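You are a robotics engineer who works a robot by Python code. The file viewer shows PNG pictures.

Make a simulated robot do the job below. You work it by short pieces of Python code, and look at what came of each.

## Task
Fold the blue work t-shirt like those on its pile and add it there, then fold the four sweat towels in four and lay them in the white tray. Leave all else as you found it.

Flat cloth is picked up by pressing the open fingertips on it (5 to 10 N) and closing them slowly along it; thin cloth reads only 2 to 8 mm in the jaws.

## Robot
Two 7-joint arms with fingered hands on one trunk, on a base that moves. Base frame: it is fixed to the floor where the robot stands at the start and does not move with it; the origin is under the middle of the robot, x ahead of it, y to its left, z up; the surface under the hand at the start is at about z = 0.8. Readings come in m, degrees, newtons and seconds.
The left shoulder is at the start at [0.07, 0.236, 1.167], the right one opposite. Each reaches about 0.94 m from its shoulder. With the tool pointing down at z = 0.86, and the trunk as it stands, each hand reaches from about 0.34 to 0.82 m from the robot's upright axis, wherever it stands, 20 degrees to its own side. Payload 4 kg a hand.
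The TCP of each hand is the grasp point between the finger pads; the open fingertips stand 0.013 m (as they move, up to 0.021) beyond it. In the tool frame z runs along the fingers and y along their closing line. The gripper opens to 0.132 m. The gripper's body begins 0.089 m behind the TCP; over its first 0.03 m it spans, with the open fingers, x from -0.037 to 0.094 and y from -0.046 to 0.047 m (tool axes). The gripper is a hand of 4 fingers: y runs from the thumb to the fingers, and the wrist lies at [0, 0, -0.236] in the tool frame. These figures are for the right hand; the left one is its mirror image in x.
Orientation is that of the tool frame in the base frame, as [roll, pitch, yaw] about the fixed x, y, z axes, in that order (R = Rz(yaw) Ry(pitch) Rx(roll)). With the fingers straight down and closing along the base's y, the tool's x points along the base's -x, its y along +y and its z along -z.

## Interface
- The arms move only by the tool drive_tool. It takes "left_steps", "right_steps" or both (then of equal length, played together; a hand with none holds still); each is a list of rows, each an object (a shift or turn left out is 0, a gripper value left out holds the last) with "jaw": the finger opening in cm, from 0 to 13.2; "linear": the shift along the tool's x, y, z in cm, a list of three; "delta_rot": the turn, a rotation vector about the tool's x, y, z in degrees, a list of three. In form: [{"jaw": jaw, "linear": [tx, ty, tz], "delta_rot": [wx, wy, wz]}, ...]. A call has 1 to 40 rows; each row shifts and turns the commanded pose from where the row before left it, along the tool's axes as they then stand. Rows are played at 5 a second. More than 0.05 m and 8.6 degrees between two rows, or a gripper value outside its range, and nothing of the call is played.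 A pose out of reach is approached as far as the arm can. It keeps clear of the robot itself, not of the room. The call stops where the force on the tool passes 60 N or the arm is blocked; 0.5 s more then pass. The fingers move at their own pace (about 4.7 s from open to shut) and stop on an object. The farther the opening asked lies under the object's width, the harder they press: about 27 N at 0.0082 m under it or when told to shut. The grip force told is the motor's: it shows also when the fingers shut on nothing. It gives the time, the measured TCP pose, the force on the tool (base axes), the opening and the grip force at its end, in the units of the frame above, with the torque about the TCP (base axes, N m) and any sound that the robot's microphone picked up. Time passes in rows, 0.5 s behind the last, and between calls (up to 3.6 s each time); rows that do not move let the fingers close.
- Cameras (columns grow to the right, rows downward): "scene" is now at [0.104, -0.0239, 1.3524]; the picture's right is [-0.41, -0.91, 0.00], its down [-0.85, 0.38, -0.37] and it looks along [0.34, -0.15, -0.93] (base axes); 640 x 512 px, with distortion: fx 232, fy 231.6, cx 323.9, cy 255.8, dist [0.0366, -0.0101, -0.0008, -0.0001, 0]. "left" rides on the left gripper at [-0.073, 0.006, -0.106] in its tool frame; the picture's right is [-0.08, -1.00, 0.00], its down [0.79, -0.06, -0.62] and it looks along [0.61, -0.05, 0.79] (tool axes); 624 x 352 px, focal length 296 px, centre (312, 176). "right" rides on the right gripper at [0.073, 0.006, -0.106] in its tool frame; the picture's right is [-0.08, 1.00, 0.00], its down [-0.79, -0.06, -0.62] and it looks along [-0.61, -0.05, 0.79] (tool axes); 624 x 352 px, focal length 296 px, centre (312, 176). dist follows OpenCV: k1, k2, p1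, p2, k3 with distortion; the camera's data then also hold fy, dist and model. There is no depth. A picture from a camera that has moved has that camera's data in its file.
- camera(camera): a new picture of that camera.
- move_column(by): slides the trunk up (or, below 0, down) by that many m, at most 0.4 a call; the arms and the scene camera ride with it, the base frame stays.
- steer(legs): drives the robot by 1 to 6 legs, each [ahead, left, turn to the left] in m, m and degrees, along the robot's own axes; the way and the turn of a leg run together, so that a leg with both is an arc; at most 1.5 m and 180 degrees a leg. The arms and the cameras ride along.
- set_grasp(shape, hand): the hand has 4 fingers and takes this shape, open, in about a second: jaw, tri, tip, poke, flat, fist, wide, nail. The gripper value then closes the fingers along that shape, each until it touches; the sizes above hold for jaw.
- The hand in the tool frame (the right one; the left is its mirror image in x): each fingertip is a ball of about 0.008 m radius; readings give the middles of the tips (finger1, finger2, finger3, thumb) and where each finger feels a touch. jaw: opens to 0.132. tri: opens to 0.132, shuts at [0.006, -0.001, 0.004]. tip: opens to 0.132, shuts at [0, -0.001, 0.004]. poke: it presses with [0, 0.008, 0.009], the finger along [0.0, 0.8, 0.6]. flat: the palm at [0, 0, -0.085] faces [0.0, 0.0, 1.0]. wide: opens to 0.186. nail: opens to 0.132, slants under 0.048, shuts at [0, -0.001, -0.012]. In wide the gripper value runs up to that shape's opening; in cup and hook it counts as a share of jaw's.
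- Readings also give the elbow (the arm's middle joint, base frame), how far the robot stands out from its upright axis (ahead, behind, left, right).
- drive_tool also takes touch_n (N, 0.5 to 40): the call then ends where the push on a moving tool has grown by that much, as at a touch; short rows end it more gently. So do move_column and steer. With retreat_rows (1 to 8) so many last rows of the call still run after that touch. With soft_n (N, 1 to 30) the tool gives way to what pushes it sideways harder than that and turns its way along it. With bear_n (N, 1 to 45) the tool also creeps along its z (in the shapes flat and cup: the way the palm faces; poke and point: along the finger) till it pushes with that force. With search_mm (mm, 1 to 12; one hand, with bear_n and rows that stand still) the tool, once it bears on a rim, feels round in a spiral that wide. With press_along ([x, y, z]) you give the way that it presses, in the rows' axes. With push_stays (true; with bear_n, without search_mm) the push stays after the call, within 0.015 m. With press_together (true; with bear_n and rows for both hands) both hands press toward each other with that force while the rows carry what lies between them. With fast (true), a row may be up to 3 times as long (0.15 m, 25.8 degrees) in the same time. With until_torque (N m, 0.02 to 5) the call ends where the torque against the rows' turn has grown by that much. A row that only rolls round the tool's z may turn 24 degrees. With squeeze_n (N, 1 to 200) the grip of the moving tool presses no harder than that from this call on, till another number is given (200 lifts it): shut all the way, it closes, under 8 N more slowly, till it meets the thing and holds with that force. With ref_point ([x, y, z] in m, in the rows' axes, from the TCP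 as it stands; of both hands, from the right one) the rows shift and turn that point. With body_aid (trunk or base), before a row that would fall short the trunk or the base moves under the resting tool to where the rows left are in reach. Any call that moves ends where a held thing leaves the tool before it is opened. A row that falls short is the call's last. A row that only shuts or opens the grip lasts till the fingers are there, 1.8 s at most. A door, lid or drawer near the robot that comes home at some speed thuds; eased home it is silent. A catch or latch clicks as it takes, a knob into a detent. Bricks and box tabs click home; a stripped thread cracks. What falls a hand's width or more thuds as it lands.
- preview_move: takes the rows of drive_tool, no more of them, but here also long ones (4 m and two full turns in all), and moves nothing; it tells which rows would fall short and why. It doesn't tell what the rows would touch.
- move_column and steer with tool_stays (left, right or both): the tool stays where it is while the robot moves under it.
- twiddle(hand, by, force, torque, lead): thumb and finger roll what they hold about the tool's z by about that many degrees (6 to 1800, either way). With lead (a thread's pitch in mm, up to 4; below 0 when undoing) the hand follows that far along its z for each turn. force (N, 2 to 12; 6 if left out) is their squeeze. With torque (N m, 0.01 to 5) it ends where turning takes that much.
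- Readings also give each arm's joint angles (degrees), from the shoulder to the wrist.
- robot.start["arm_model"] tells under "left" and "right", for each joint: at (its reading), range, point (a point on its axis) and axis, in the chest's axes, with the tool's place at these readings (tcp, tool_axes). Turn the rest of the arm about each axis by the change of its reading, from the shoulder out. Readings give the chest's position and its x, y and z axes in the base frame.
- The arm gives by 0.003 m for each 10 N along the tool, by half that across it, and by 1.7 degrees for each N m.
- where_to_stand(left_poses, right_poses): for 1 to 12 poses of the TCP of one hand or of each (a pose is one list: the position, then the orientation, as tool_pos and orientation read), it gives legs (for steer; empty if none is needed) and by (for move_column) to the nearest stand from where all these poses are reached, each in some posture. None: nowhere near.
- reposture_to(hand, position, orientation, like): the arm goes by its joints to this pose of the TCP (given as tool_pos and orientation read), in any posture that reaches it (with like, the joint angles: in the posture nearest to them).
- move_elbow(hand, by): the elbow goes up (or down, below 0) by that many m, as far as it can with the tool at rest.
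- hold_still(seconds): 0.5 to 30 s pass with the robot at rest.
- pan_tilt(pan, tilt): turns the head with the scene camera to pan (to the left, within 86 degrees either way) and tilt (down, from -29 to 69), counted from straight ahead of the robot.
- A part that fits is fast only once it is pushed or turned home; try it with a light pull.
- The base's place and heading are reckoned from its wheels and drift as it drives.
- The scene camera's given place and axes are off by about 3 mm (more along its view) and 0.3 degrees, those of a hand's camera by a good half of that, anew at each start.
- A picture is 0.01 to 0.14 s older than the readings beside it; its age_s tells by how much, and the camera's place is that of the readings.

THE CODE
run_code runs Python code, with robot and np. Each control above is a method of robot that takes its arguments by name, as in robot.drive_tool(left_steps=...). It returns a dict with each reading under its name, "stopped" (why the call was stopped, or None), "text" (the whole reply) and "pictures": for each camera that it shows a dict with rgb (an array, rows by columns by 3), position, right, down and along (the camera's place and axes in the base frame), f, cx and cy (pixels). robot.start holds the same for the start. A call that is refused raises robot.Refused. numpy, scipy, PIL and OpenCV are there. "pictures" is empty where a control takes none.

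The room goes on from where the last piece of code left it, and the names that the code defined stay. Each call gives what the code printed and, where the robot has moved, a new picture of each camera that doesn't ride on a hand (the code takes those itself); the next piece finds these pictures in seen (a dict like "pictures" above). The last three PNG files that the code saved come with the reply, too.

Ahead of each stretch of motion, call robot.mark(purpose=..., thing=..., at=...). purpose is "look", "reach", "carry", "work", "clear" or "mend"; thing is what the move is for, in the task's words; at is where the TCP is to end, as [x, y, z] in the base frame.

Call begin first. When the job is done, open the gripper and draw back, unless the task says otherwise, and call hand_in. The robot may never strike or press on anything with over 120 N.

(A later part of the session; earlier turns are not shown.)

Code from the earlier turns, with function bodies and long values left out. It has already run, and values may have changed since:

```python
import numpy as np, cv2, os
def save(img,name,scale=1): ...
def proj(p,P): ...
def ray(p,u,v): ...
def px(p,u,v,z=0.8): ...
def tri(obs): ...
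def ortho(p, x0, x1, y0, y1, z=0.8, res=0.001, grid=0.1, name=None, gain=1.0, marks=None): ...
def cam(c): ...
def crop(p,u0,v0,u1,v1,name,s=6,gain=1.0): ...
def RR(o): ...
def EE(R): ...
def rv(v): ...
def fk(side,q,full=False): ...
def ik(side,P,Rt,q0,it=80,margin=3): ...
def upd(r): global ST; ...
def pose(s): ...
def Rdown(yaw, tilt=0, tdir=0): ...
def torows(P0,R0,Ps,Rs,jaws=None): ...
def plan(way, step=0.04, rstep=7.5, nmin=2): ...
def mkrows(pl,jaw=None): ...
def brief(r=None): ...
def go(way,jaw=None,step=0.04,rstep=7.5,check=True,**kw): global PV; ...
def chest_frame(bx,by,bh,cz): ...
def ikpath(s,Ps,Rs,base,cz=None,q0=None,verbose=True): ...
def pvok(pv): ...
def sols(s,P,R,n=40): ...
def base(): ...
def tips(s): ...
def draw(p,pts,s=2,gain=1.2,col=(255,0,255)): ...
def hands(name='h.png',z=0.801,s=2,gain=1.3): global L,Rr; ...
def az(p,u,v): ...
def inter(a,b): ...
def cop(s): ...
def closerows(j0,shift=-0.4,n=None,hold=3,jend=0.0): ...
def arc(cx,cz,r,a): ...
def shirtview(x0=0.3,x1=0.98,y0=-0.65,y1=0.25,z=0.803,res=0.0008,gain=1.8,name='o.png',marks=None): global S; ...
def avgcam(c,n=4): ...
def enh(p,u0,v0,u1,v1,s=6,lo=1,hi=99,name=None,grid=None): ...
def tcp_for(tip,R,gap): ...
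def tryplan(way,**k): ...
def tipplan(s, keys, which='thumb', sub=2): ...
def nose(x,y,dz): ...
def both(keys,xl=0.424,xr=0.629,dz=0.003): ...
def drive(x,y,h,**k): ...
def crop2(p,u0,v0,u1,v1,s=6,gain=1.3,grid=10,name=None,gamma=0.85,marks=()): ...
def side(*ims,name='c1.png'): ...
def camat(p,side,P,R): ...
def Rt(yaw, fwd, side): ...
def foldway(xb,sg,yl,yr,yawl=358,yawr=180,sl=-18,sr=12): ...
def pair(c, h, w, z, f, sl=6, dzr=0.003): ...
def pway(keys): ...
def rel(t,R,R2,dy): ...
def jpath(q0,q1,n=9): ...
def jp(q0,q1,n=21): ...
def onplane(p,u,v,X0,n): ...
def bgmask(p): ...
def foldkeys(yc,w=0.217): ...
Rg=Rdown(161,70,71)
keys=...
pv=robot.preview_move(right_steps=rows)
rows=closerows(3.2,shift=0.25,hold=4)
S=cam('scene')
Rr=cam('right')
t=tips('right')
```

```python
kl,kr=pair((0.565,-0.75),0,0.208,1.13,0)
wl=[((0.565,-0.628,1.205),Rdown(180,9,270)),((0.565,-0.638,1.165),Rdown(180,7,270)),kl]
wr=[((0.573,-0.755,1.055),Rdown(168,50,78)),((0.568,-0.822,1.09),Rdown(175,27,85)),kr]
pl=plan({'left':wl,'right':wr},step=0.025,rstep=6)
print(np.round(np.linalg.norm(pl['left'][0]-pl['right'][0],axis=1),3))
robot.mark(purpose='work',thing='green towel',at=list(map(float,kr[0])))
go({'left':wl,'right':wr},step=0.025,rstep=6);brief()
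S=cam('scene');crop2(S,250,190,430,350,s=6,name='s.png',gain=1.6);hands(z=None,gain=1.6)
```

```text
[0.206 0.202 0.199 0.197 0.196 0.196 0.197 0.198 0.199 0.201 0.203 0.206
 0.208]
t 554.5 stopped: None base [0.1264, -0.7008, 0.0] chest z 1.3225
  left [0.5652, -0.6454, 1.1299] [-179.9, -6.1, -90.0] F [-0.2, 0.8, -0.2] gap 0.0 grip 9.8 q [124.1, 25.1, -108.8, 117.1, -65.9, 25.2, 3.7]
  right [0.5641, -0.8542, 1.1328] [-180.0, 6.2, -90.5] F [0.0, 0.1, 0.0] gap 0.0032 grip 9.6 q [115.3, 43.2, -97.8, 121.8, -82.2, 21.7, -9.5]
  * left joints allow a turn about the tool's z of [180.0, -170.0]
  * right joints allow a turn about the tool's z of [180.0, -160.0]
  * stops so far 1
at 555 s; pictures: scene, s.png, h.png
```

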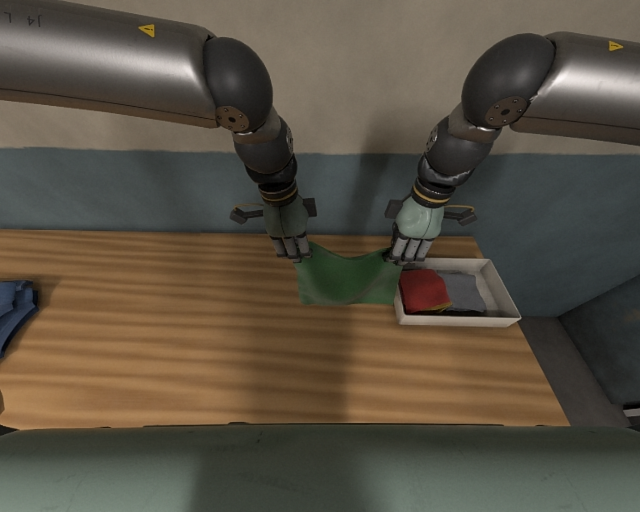

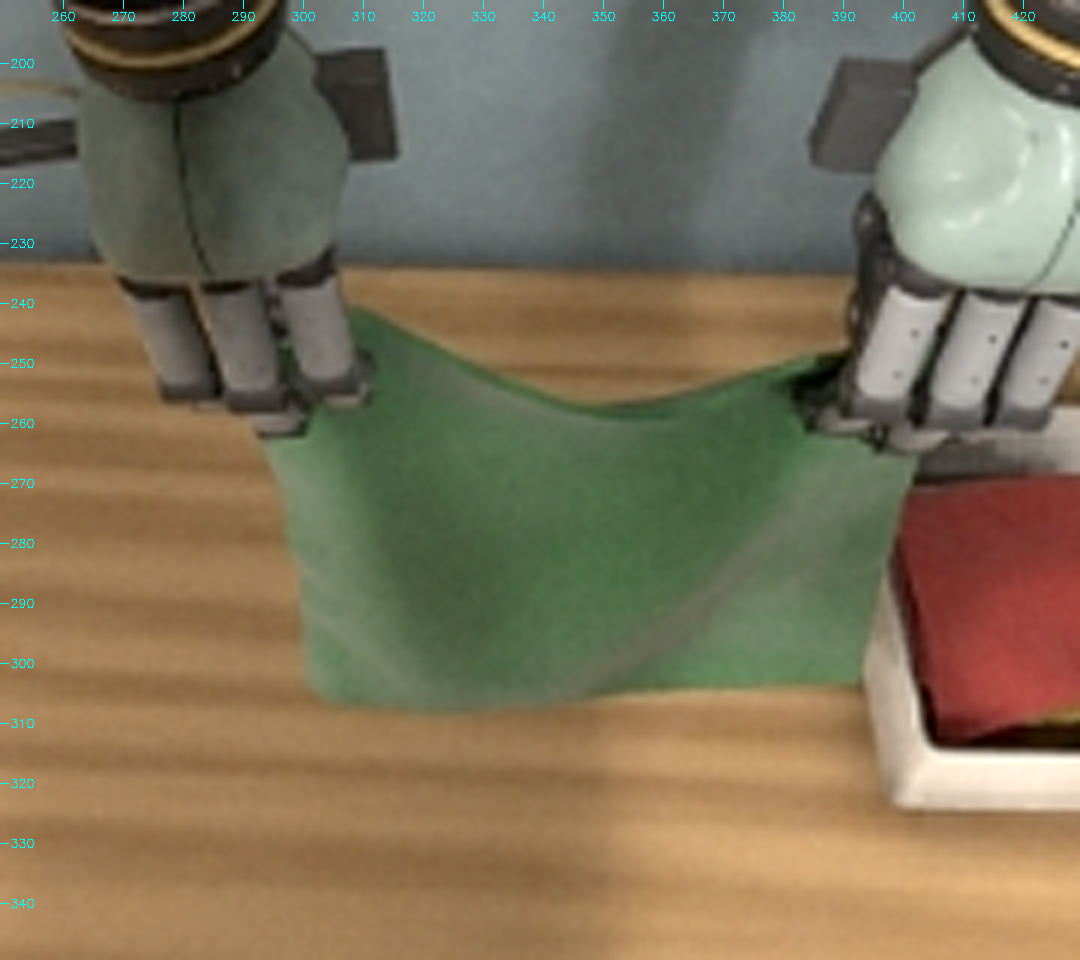

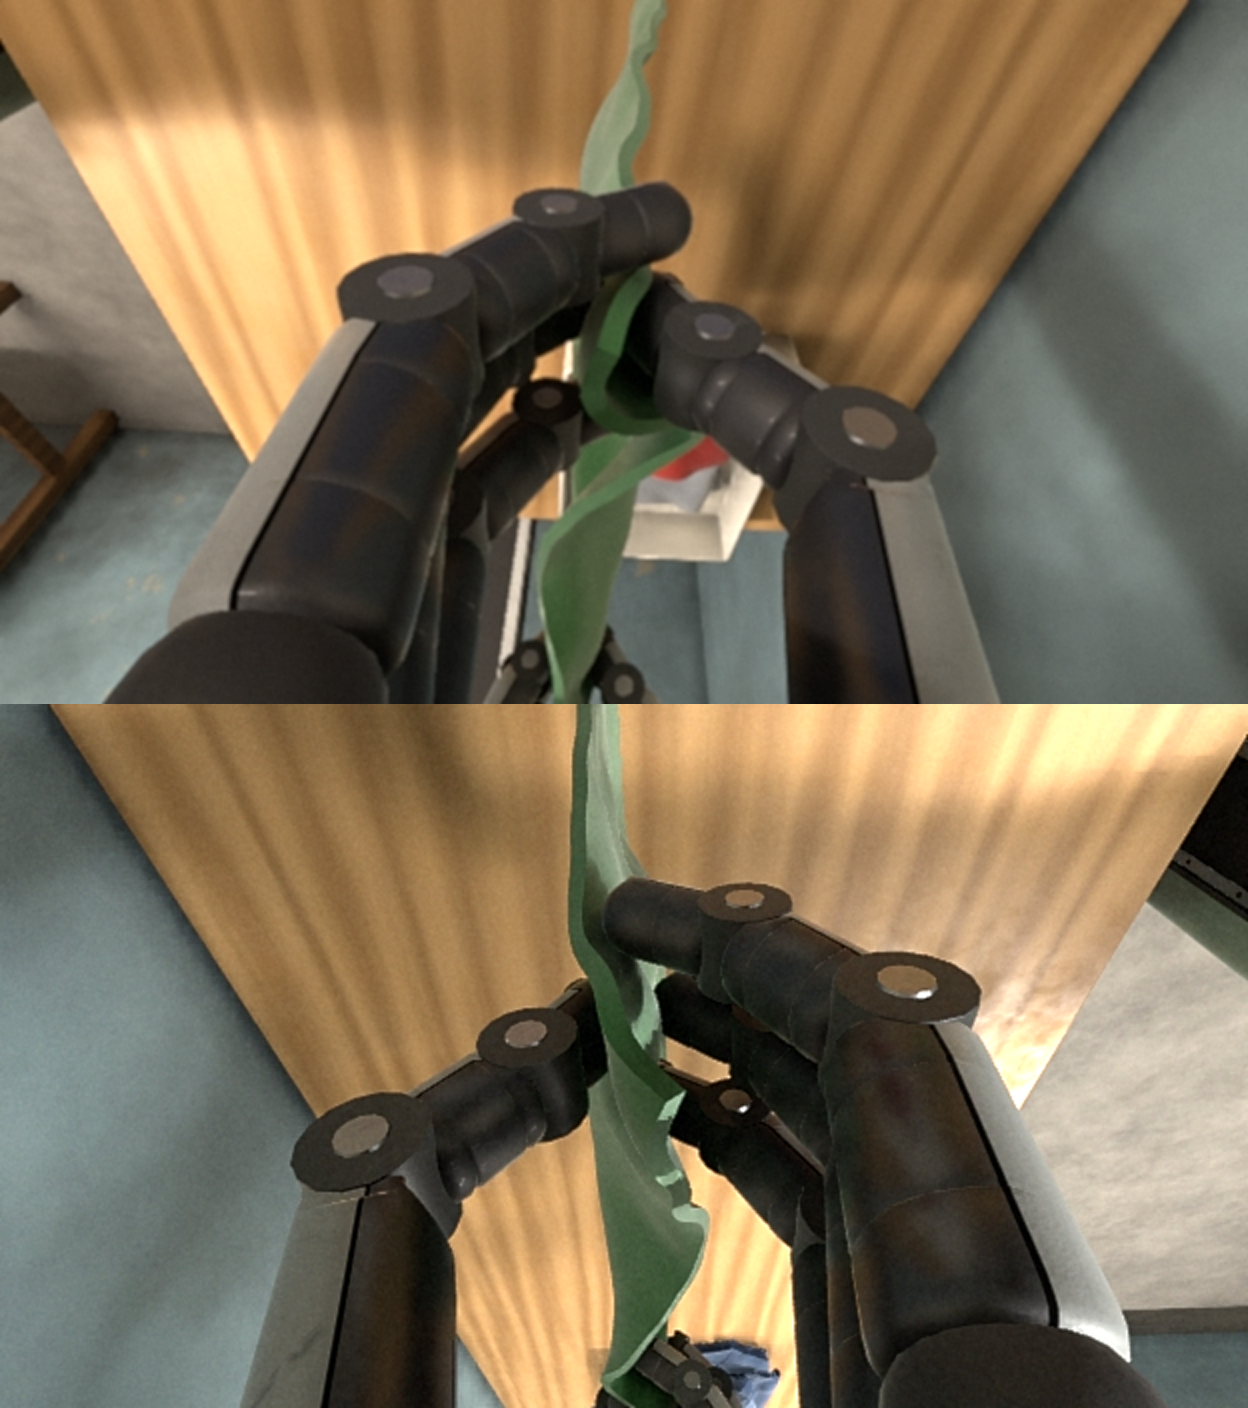

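```python
S=avgcam('scene');L=avgcam('left');Rr=avgcam('right')
def atx(p,u,v,x):
    d=ray(p,u,v);return p['position']+d*(x-p['position'][0])/d[0]
for uv in [(301.5,305),(393,303.5),(325,308.5),(360,304.5)]:
    print(uv,[np.round(atx(S,uv[0]+1.3,uv[1]+0.5,x),3).tolist() for x in (0.555,0.565,0.575)])
crop2(S,280,230,420,320,s=8,name='s.png',gain=1.7)
a=crop2(L,250,110,400,280,s=4,gain=2.2);b=crop2(Rr,250,110,400,280,s=4,gain=2.0);save(np.hstack([a,b]),'h.png')
```

```text
(301.5, 305) [[0.555, -0.636, 0.897], [0.565, -0.634, 0.876], [0.575, -0.632, 0.856]]
(393, 303.5) [[0.555, -0.903, 0.907], [0.565, -0.909, 0.887], [0.575, -0.916, 0.867]]
(325, 308.5) [[0.555, -0.706, 0.873], [0.565, -0.706, 0.852], [0.575, -0.706, 0.83]]
(360, 304.5) [[0.555, -0.808, 0.9], [0.565, -0.812, 0.88], [0.575, -0.815, 0.859]]
at 558 s; pictures: s.png, h.png
```

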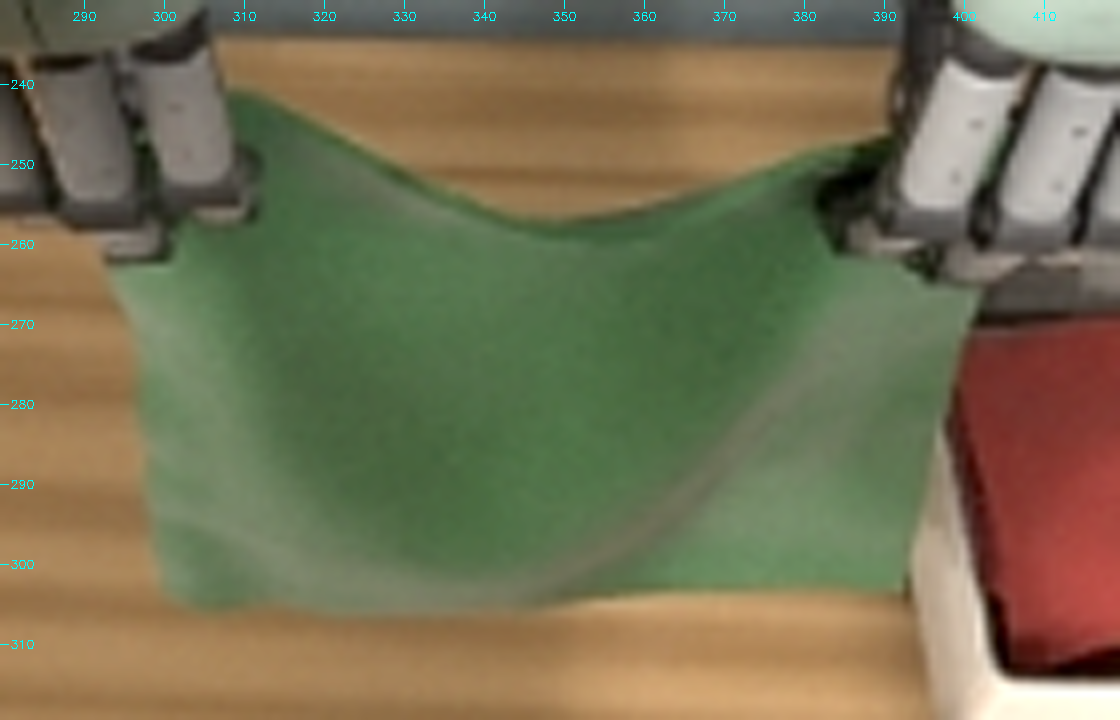

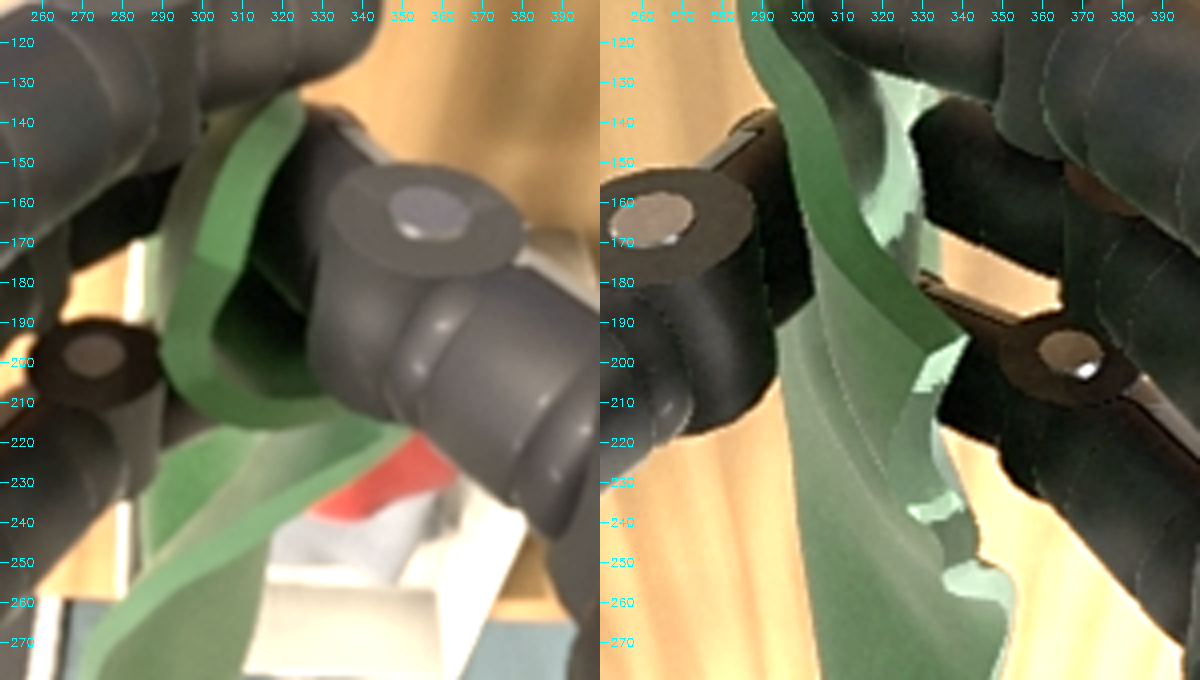

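```python
k=pair((0.572,-0.728),0,0.224,1.10,0,dzr=-0.006)
go(pway([k]),step=0.012);brief()
S=cam('scene');crop2(S,260,220,420,330,s=7,name='s.png',gain=1.7)
```

```text
t 559.2 stopped: None base [0.1265, -0.7008, 0.0] chest z 1.3244
  left [0.5722, -0.6167, 1.1006] [-179.9, -6.1, -90.0] F [-0.2, 0.3, -0.2] gap 0.0 grip 10.2 q [121.7, 28.7, -112.4, 118.5, -64.8, 21.1, 0.1]
  right [0.5724, -0.8395, 1.0942] [-180.0, 6.2, -90.0] F [-0.4, 0.6, -0.2] gap 0.002 grip 10.2 q [117.8, 39.4, -109.1, 121.1, -71.8, 18.6, -8.1]
  * left joints allow a turn about the tool's z of [180.0, -170.0]
  * right joints allow a turn about the tool's z of [180.0, -170.0]
  * stops so far 1
at 559 s; pictures: scene, s.png
```

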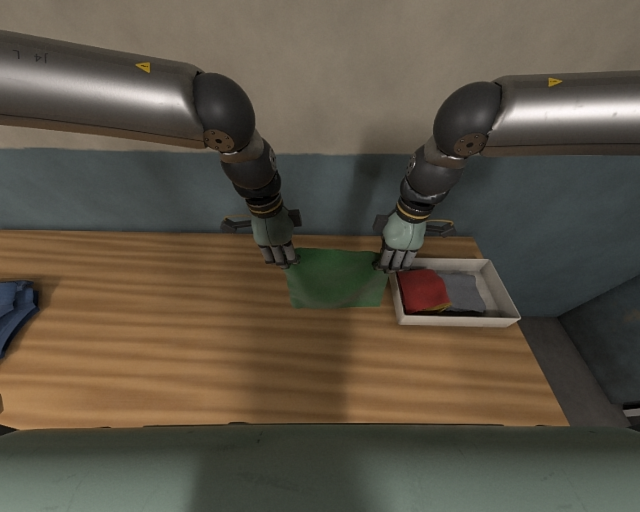

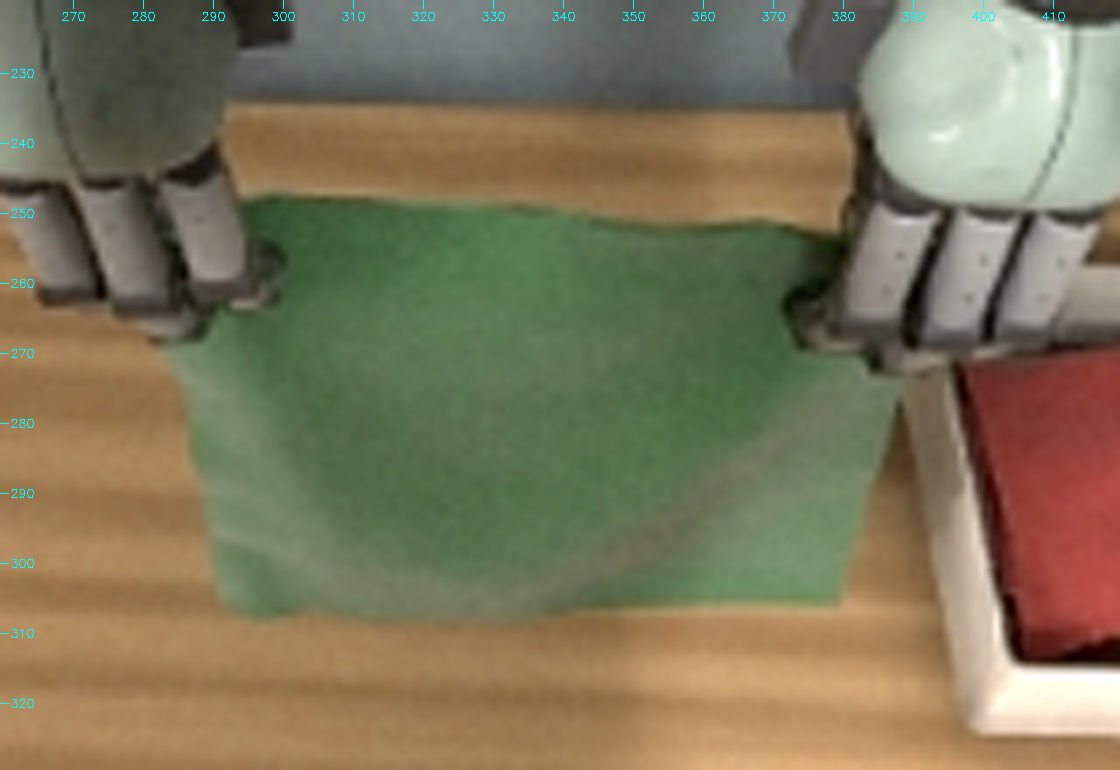

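```python
yc=-0.728;w=0.223
K=[pair((x,yc),0,w,z,f,dzr=-0.005) for x,z,f in [(0.59,1.085,-1),(0.635,1.06,-4),(0.70,1.015,-6),(0.775,0.95,0)]]
robot.mark(purpose='work',thing='green towel',at=list(map(float,K[-1][1][0])))
go(pway(K),step=0.02,rstep=5);brief()
shirtview(0.5,0.95,-0.98,-0.5,z=0.803,res=0.0005,gain=1.6);hands(z=None,gain=1.5)
```

```text
t 562.8 stopped: None base [0.1264, -0.7008, 0.0] chest z 1.3235
  left [0.7748, -0.6145, 0.9499] [179.8, -5.6, -89.9] F [-0.1, 0.6, 0.1] gap 0.0 grip 10.3 q [99.5, 8.0, -126.1, 61.7, -57.4, 27.2, -31.0]
  right [0.775, -0.839, 0.9442] [179.8, 5.7, -89.5] F [-0.1, 0.5, 0.3] gap 0.0012 grip 10.1 q [98.0, 15.6, -122.9, 63.9, -60.4, 23.7, -38.3]
  * left joints allow a turn about the tool's z of [150.0, -220.0]
  * right joints allow a turn about the tool's z of [220.0, -150.0]
  * stops so far 1
at 563 s; pictures: scene, o.png, h.png
```

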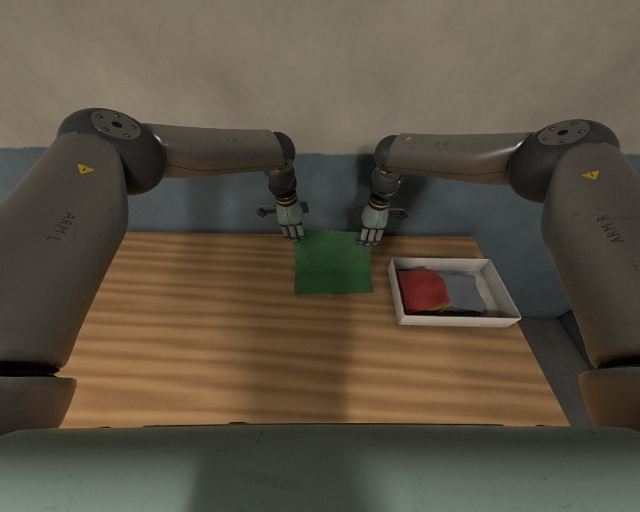

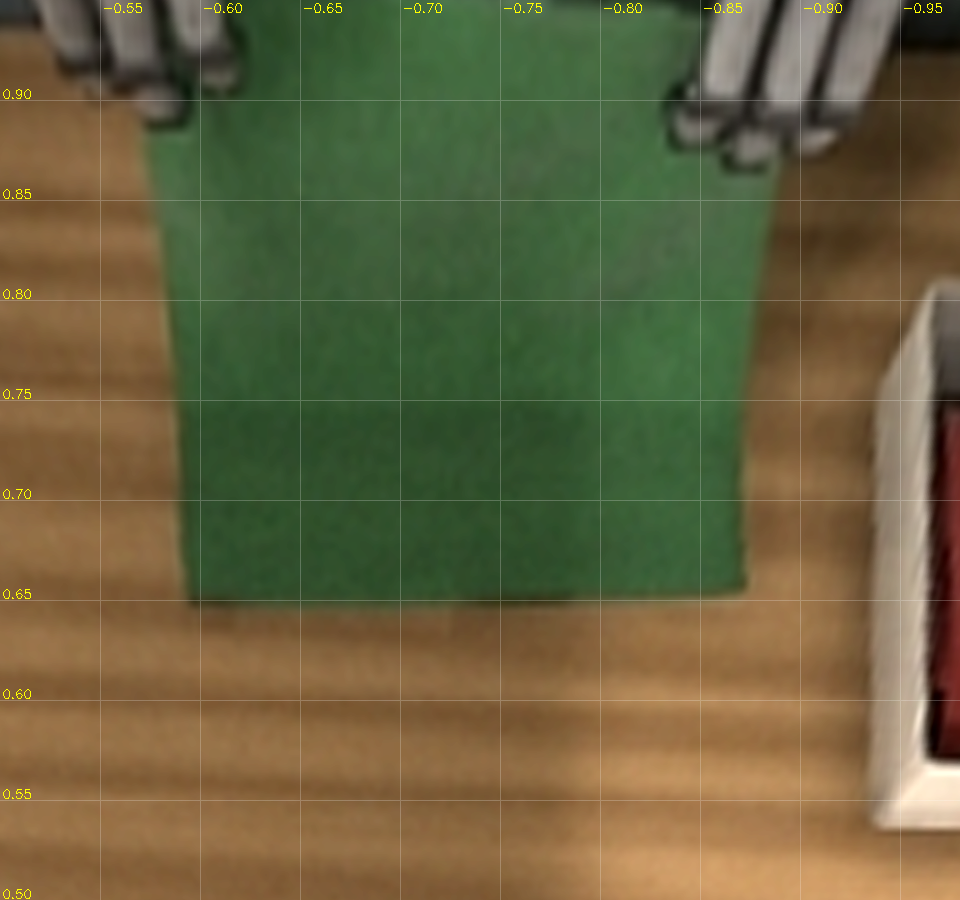

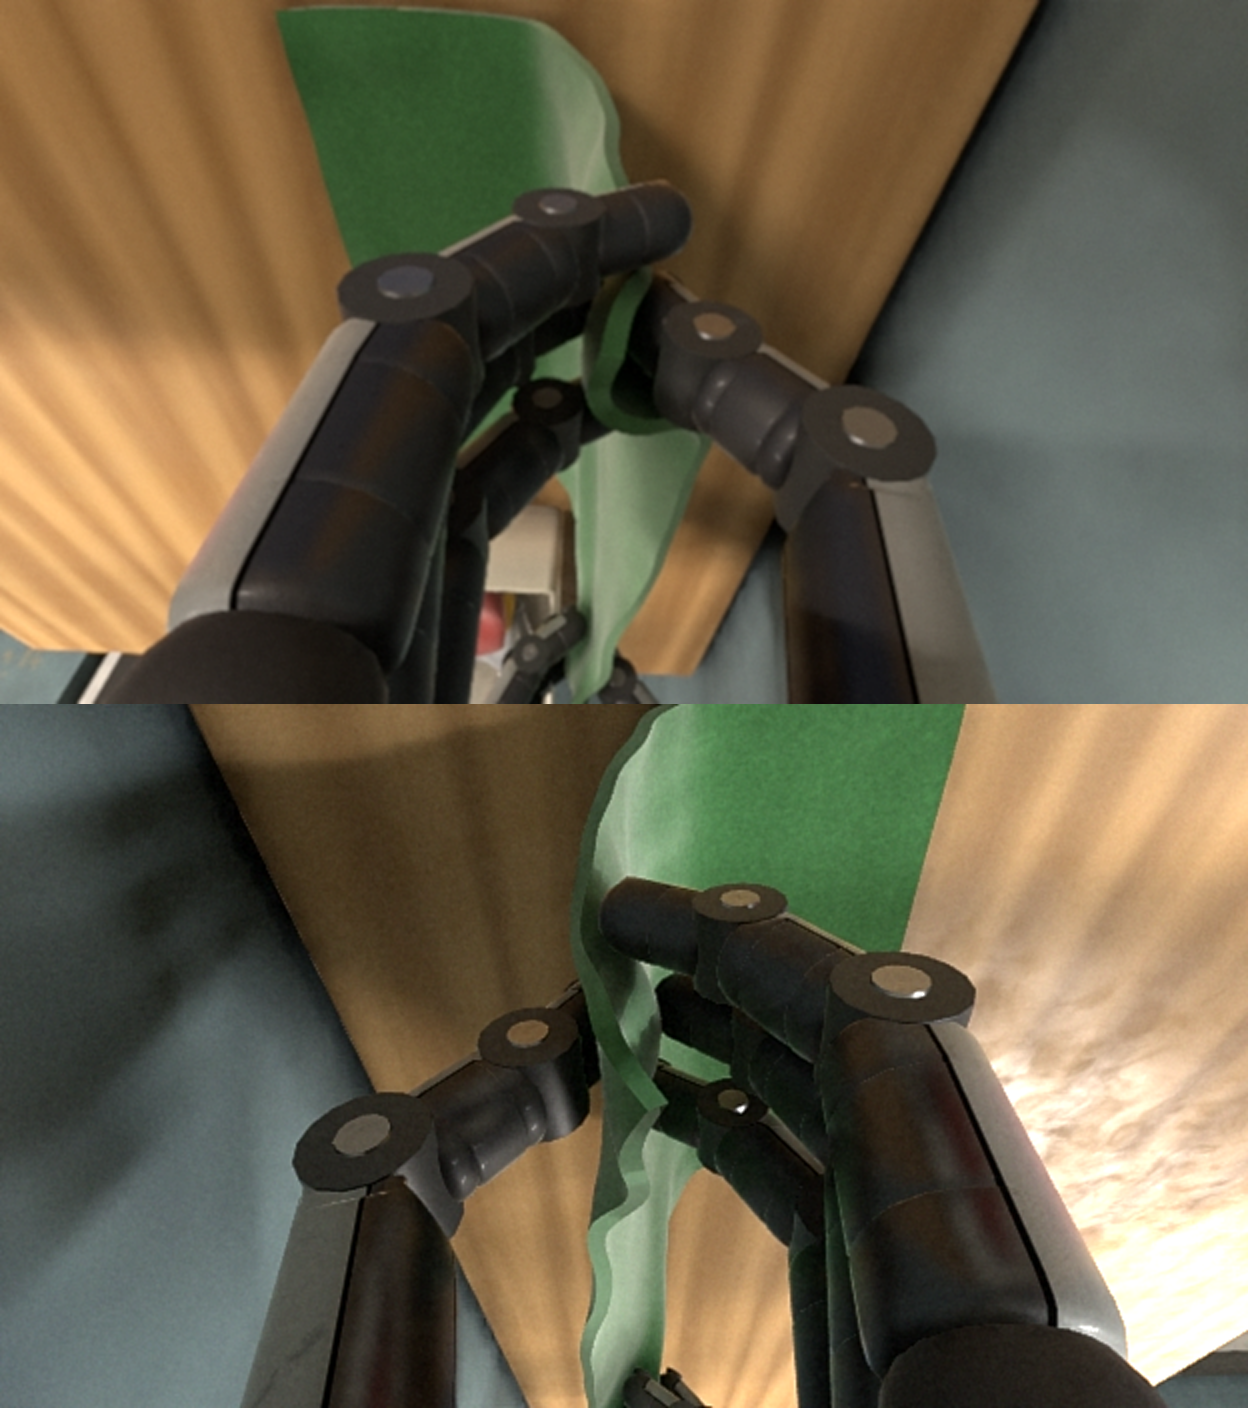

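```python
L=avgcam('left');Rr=avgcam('right');S=avgcam('scene')
print('left frame',px(L,139,6,0.803),px(L,172,128,0.803))
print('right frame',px(Rr,483,0,0.806),px(Rr,452,122,0.806))
def tool_pt(s,p,u,v,ytool=0.0,dist=None):
    P0,R0=pose(s);d=ray(p,u,v)
    return [np.round(R0.T@(p['position']+t_*d-P0),4).tolist() for t_ in (0.095,0.105,0.115,0.125)]
print(tool_pt('left',L,303,178));print(tool_pt('right',Rr,330,200))
# the corner held by each hand, seen from the other hand
a=crop2(L,250,280,350,352,s=8,gain=2.0,marks=tips('right'));b=crop2(Rr,270,280,370,352,s=8,gain=2.0,marks=tips('left'));save(np.vstack([a,b]),'h.png')
crop2(S,275,215,395,305,s=9,name='s.png',gain=1.8,marks=list(tips('left'))+list(tips('right')))
```

```text
left frame [ 0.64371973 -0.60235362  0.803     ] [ 0.64139273 -0.71130861  0.803     ]
right frame [ 0.6497558  -0.85923411  0.806     ] [ 0.6452754  -0.75648755  0.806     ]
[[-0.0138, 0.0036, -0.0309], [-0.0076, 0.0034, -0.0231], [-0.0014, 0.0033, -0.0152], [0.0048, 0.0031, -0.0074]]
[[0.0089, 0.0069, -0.0369], [0.0021, 0.007, -0.0295], [-0.0047, 0.0071, -0.0222], [-0.0115, 0.0072, -0.0149]]
at 563 s; pictures: h.png, s.png
```

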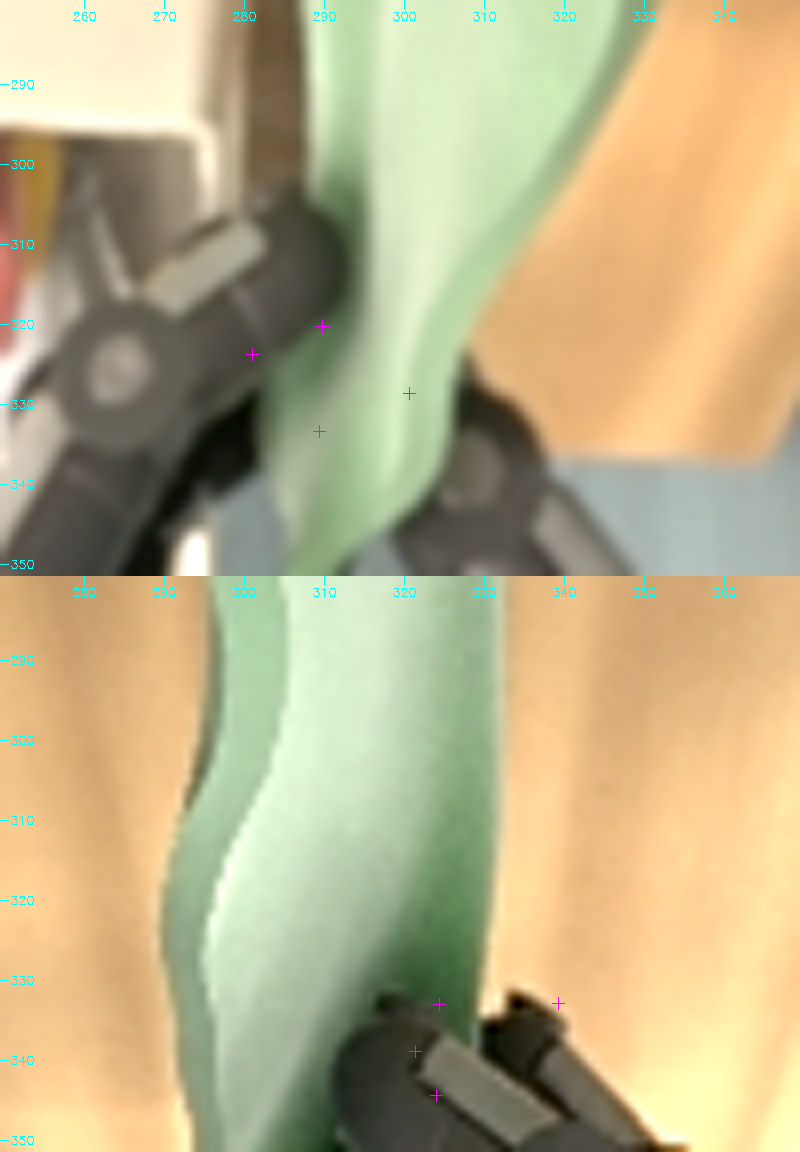

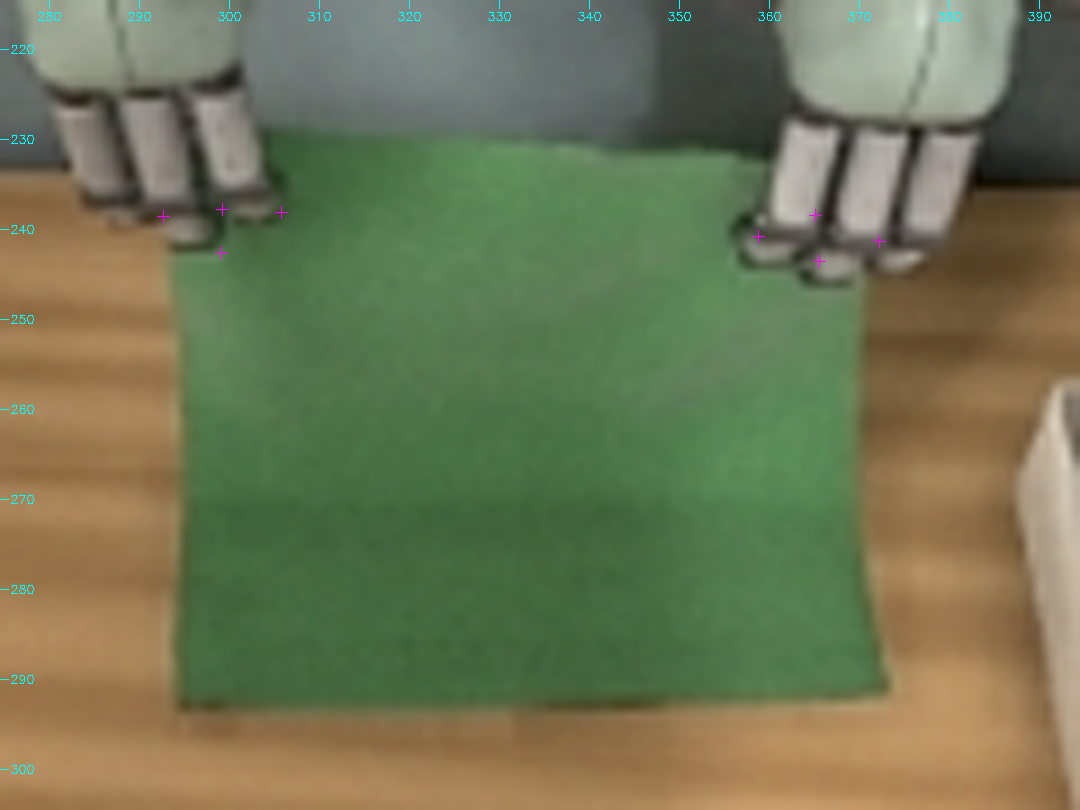

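```python
def pk(xl,xr,z,f,dzr=0.003,yl=-0.616,yr=-0.839):
    a,b=pair((xl,-0.728),0,0.223,z,f,dzr=dzr)
    return (np.array([xl,yl,z]),a[1]),(np.array([xr,yr,z+dzr]),b[1])
K=[pk(0.762,0.767,0.912,16,-0.003),pk(0.724,0.734,0.88,30,0),pk(0.692,0.705,0.854,39,0.002),pk(0.669,0.684,0.834,44,0.003)]
robot.mark(purpose='work',thing='green towel',at=list(map(float,K[-1][1][0])))
go(pway(K),step=0.018,rstep=5);brief()
shirtview(0.55,0.9,-0.95,-0.52,z=0.806,res=0.00045,gain=1.6);hands(z=None,gain=1.5)
print(tips('left'),tips('right'))
```

```text
t 566.0 stopped: None base [0.1265, -0.7008, 0.0] chest z 1.3238
  left [0.6694, -0.6166, 0.834] [-135.7, -5.5, -92.1] F [-0.2, 0.5, 0.0] gap 0.0 grip 10.3 q [80.2, 25.2, -129.7, 107.5, -20.6, -60.4, -32.3]
  right [0.6839, -0.8387, 0.8367] [-136.0, 5.2, -88.2] F [-0.1, 0.5, 0.9] gap 0.0012 grip 10.1 q [76.8, 38.2, -126.1, 108.9, -9.1, -56.0, -51.7]
  * left joints allow a turn about the tool's z of [160.0, -340.0]
  * right joints allow a turn about the tool's z of [360.0, -140.0]
  * stops so far 1
[[ 0.67552474 -0.59454395  0.83257233]
 [ 0.66692624 -0.61765014  0.82007313]
 [ 0.67266031 -0.6393168   0.83527168]
 [ 0.67620955 -0.6166949   0.83560657]] [[ 0.68401698 -0.86104612  0.82949326]
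 [ 0.67935656 -0.83806508  0.82484867]
 [ 0.68238261 -0.81559549  0.83399091]
 [ 0.69051783 -0.83834591  0.83950872]]
at 566 s; pictures: scene, o.png, h.png
```

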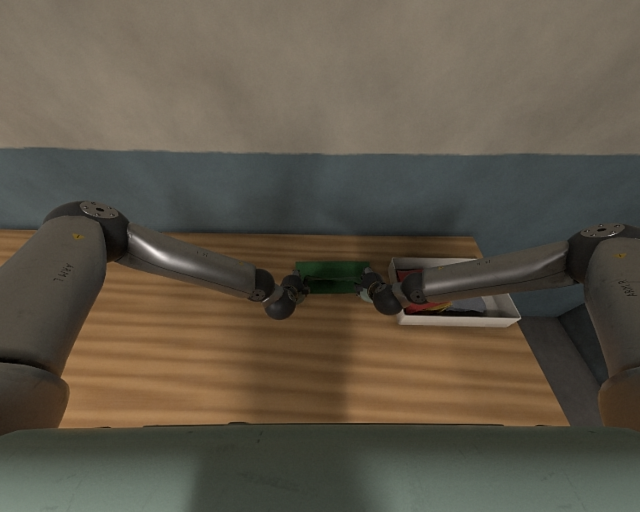

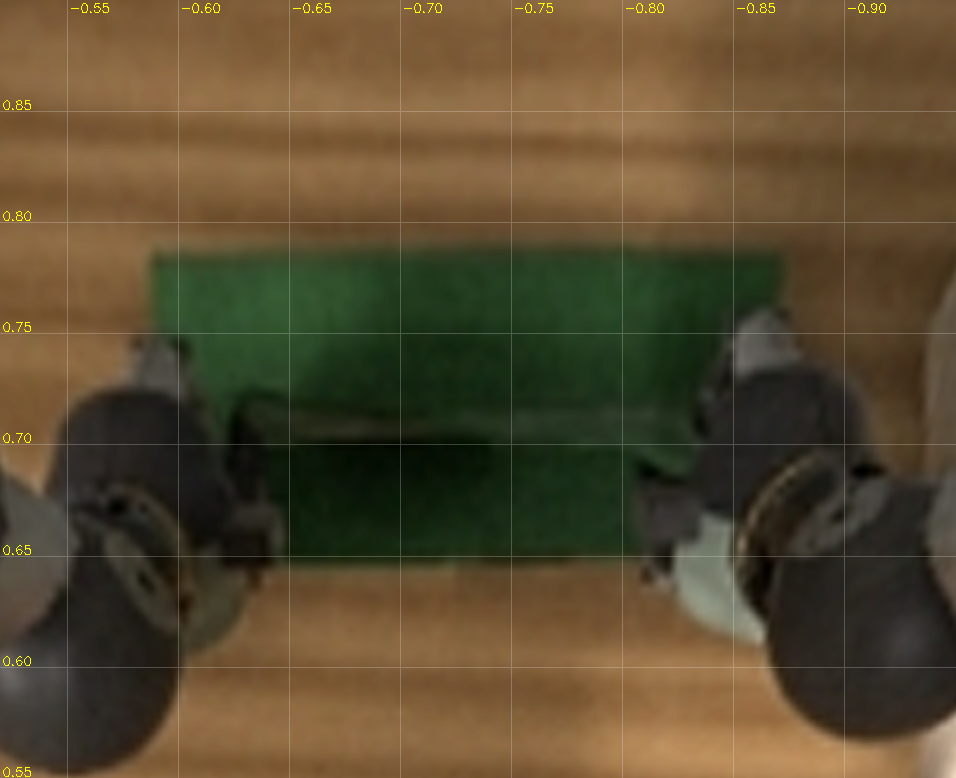

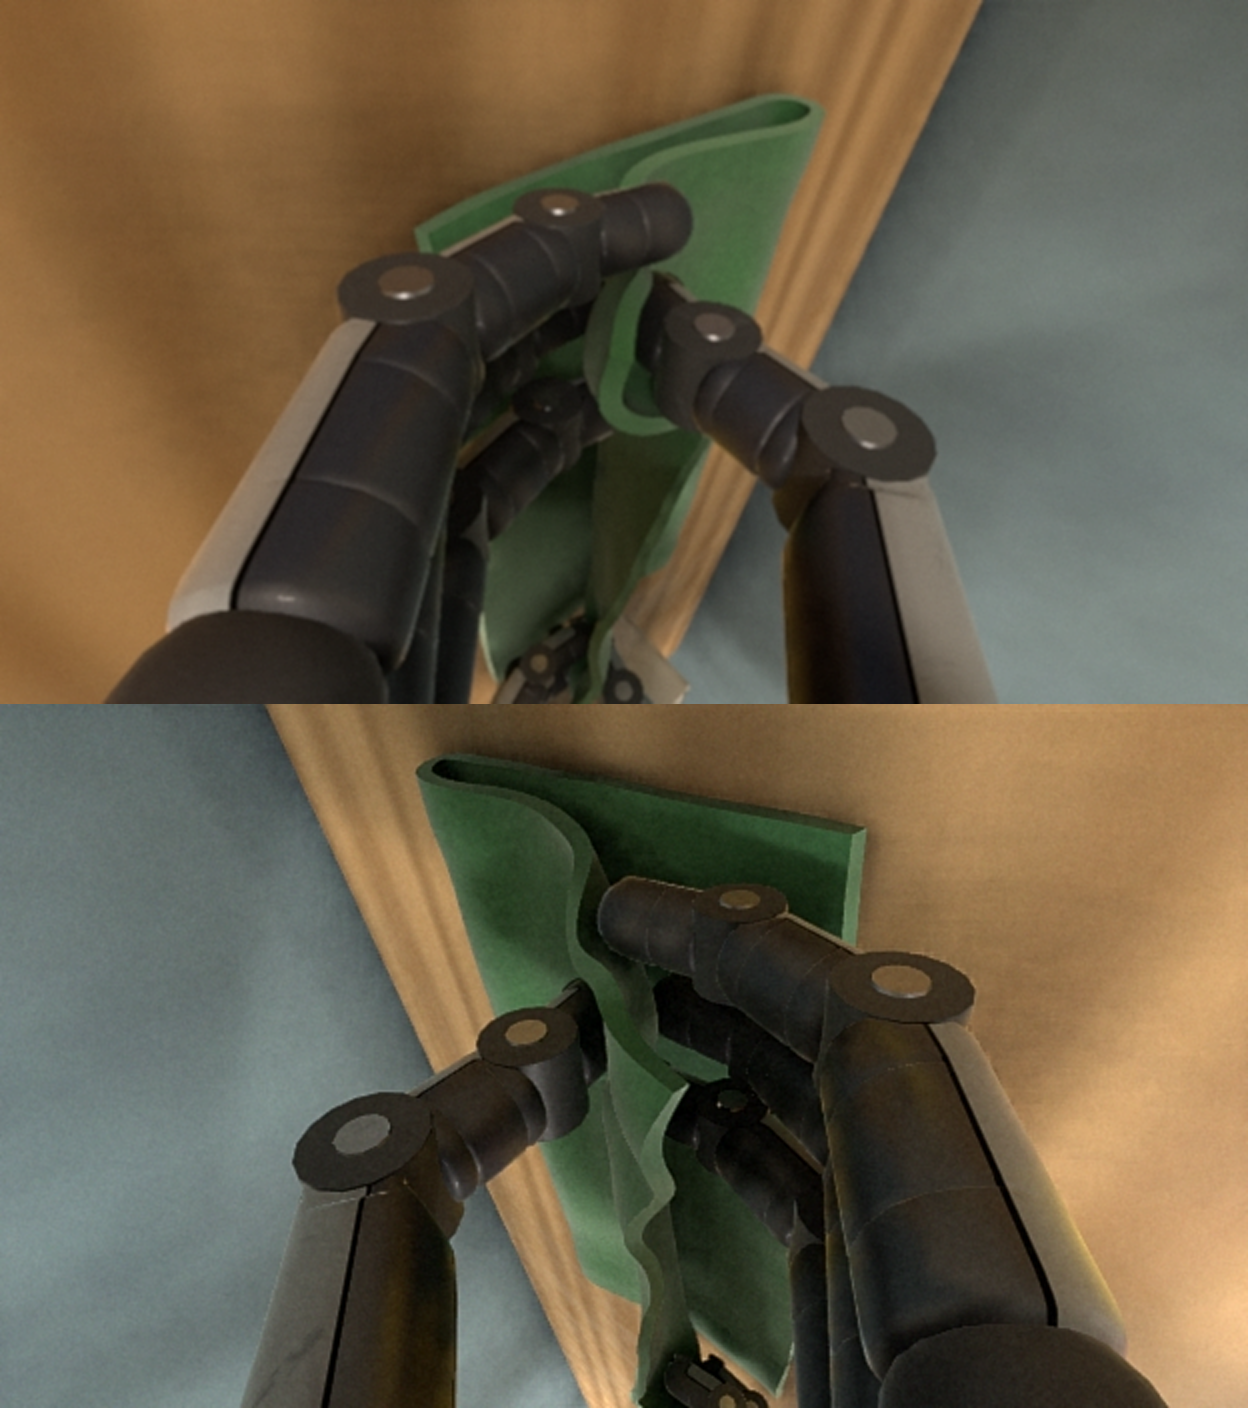

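```python
L=avgcam('left');Rr=avgcam('right')
a=crop2(L,190,30,430,150,s=5,gain=1.8);b=crop2(Rr,195,10,435,130,s=5,gain=1.8);save(np.vstack([a,b]),'h.png')
for z in (0.801,):
    A1=px(L,208,115,z);B1=px(L,412,55,z+0.006);print('left',A1,B1,B1[0]-A1[0])
    A2=px(Rr,433,61,z+0.003);B2=px(Rr,208,33,z+0.009);print('right',A2,B2,B2[0]-A2[0])
```

```text
left [ 0.64007443 -0.60207616  0.801     ] [ 0.7830194  -0.60260412  0.807     ] 0.1429449608739386
right [ 0.65166095 -0.87588311  0.804     ] [ 0.79360333 -0.86827224  0.81      ] 0.14194238923018043
at 566 s; pictures: h.png
```

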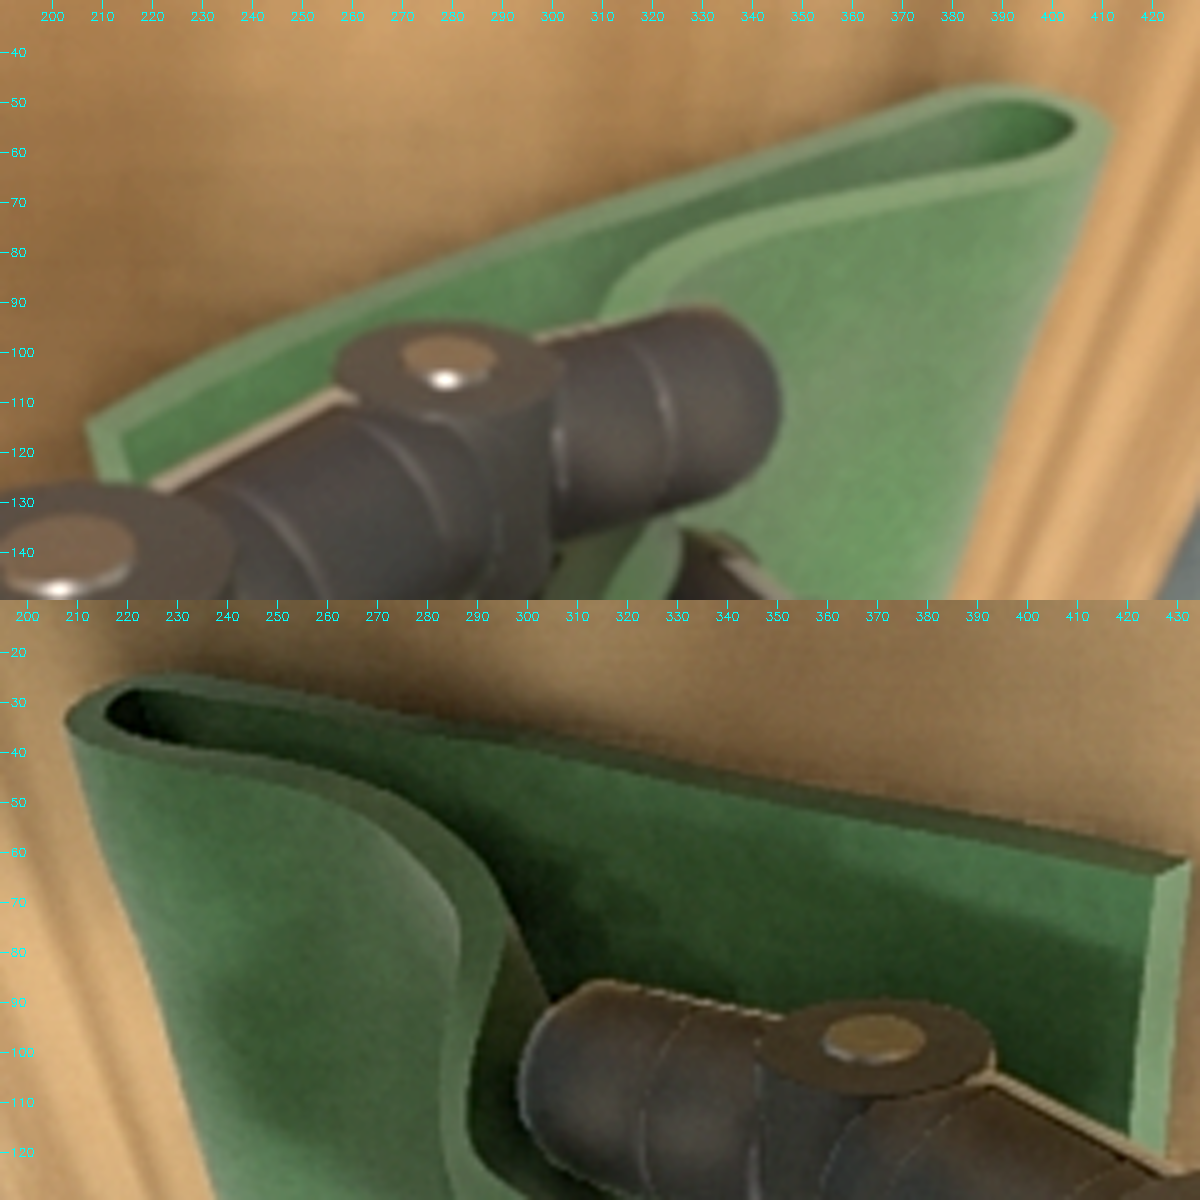

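```python
rows={}
for s in ('left','right'):
    P0,R0=pose(s);T0=P0+R0@np.array([0,0.008,0.005])
    rows[s+'_steps']=tipplan(s,[(T0+[-0.005,0,0],0,R0),(T0+[-0.007,0,-0.001],1.3,R0),(T0+[-0.02,0,-0.001],2.6,R0),(T0+[-0.043,0,0.003],3.4,R0),(T0+[-0.07,0,0.022],3.6,R0),(T0+[-0.09,0,0.055],3.8,R0)],'fingers',sub=2)
pv=robot.preview_move(**rows);print(pv['text'][:100])
if pvok(pv):
    robot.mark(purpose='clear',thing='green towel',at=[0.61,-0.839,0.90])
    upd(robot.drive_tool(**rows));brief()
    shirtview(0.55,0.9,-0.95,-0.52,z=0.808,res=0.00045,gain=1.6);hands(z=None,gain=1.5)
```

```text
every row is in reach
left fingertips at the last pose, as now bent (base frame): [[0.599, -0.593, 0
t 569.4 stopped: None base [0.1265, -0.7008, 0.0] chest z 1.3238
  left [0.5934, -0.6157, 0.9016] [-135.7, -5.6, -92.2] F [0.0, 0.7, 0.0] gap 0.0378 grip 0.1 q [64.4, 36.4, -102.0, 125.8, -52.9, -75.3, -24.7]
  right [0.6075, -0.8403, 0.9046] [-136.0, 5.3, -88.2] F [-0.3, 0.7, 0.6] gap 0.0378 grip 0.1 q [75.5, 47.9, -118.1, 128.8, -20.9, -68.2, -48.8]
  * left joints allow a turn about the tool's z of [210.0, -360.0]
  * right joints allow a turn about the tool's z of [360.0, -160.0]
  * stops so far 1
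at 569 s; pictures: scene, o.png, h.png
```

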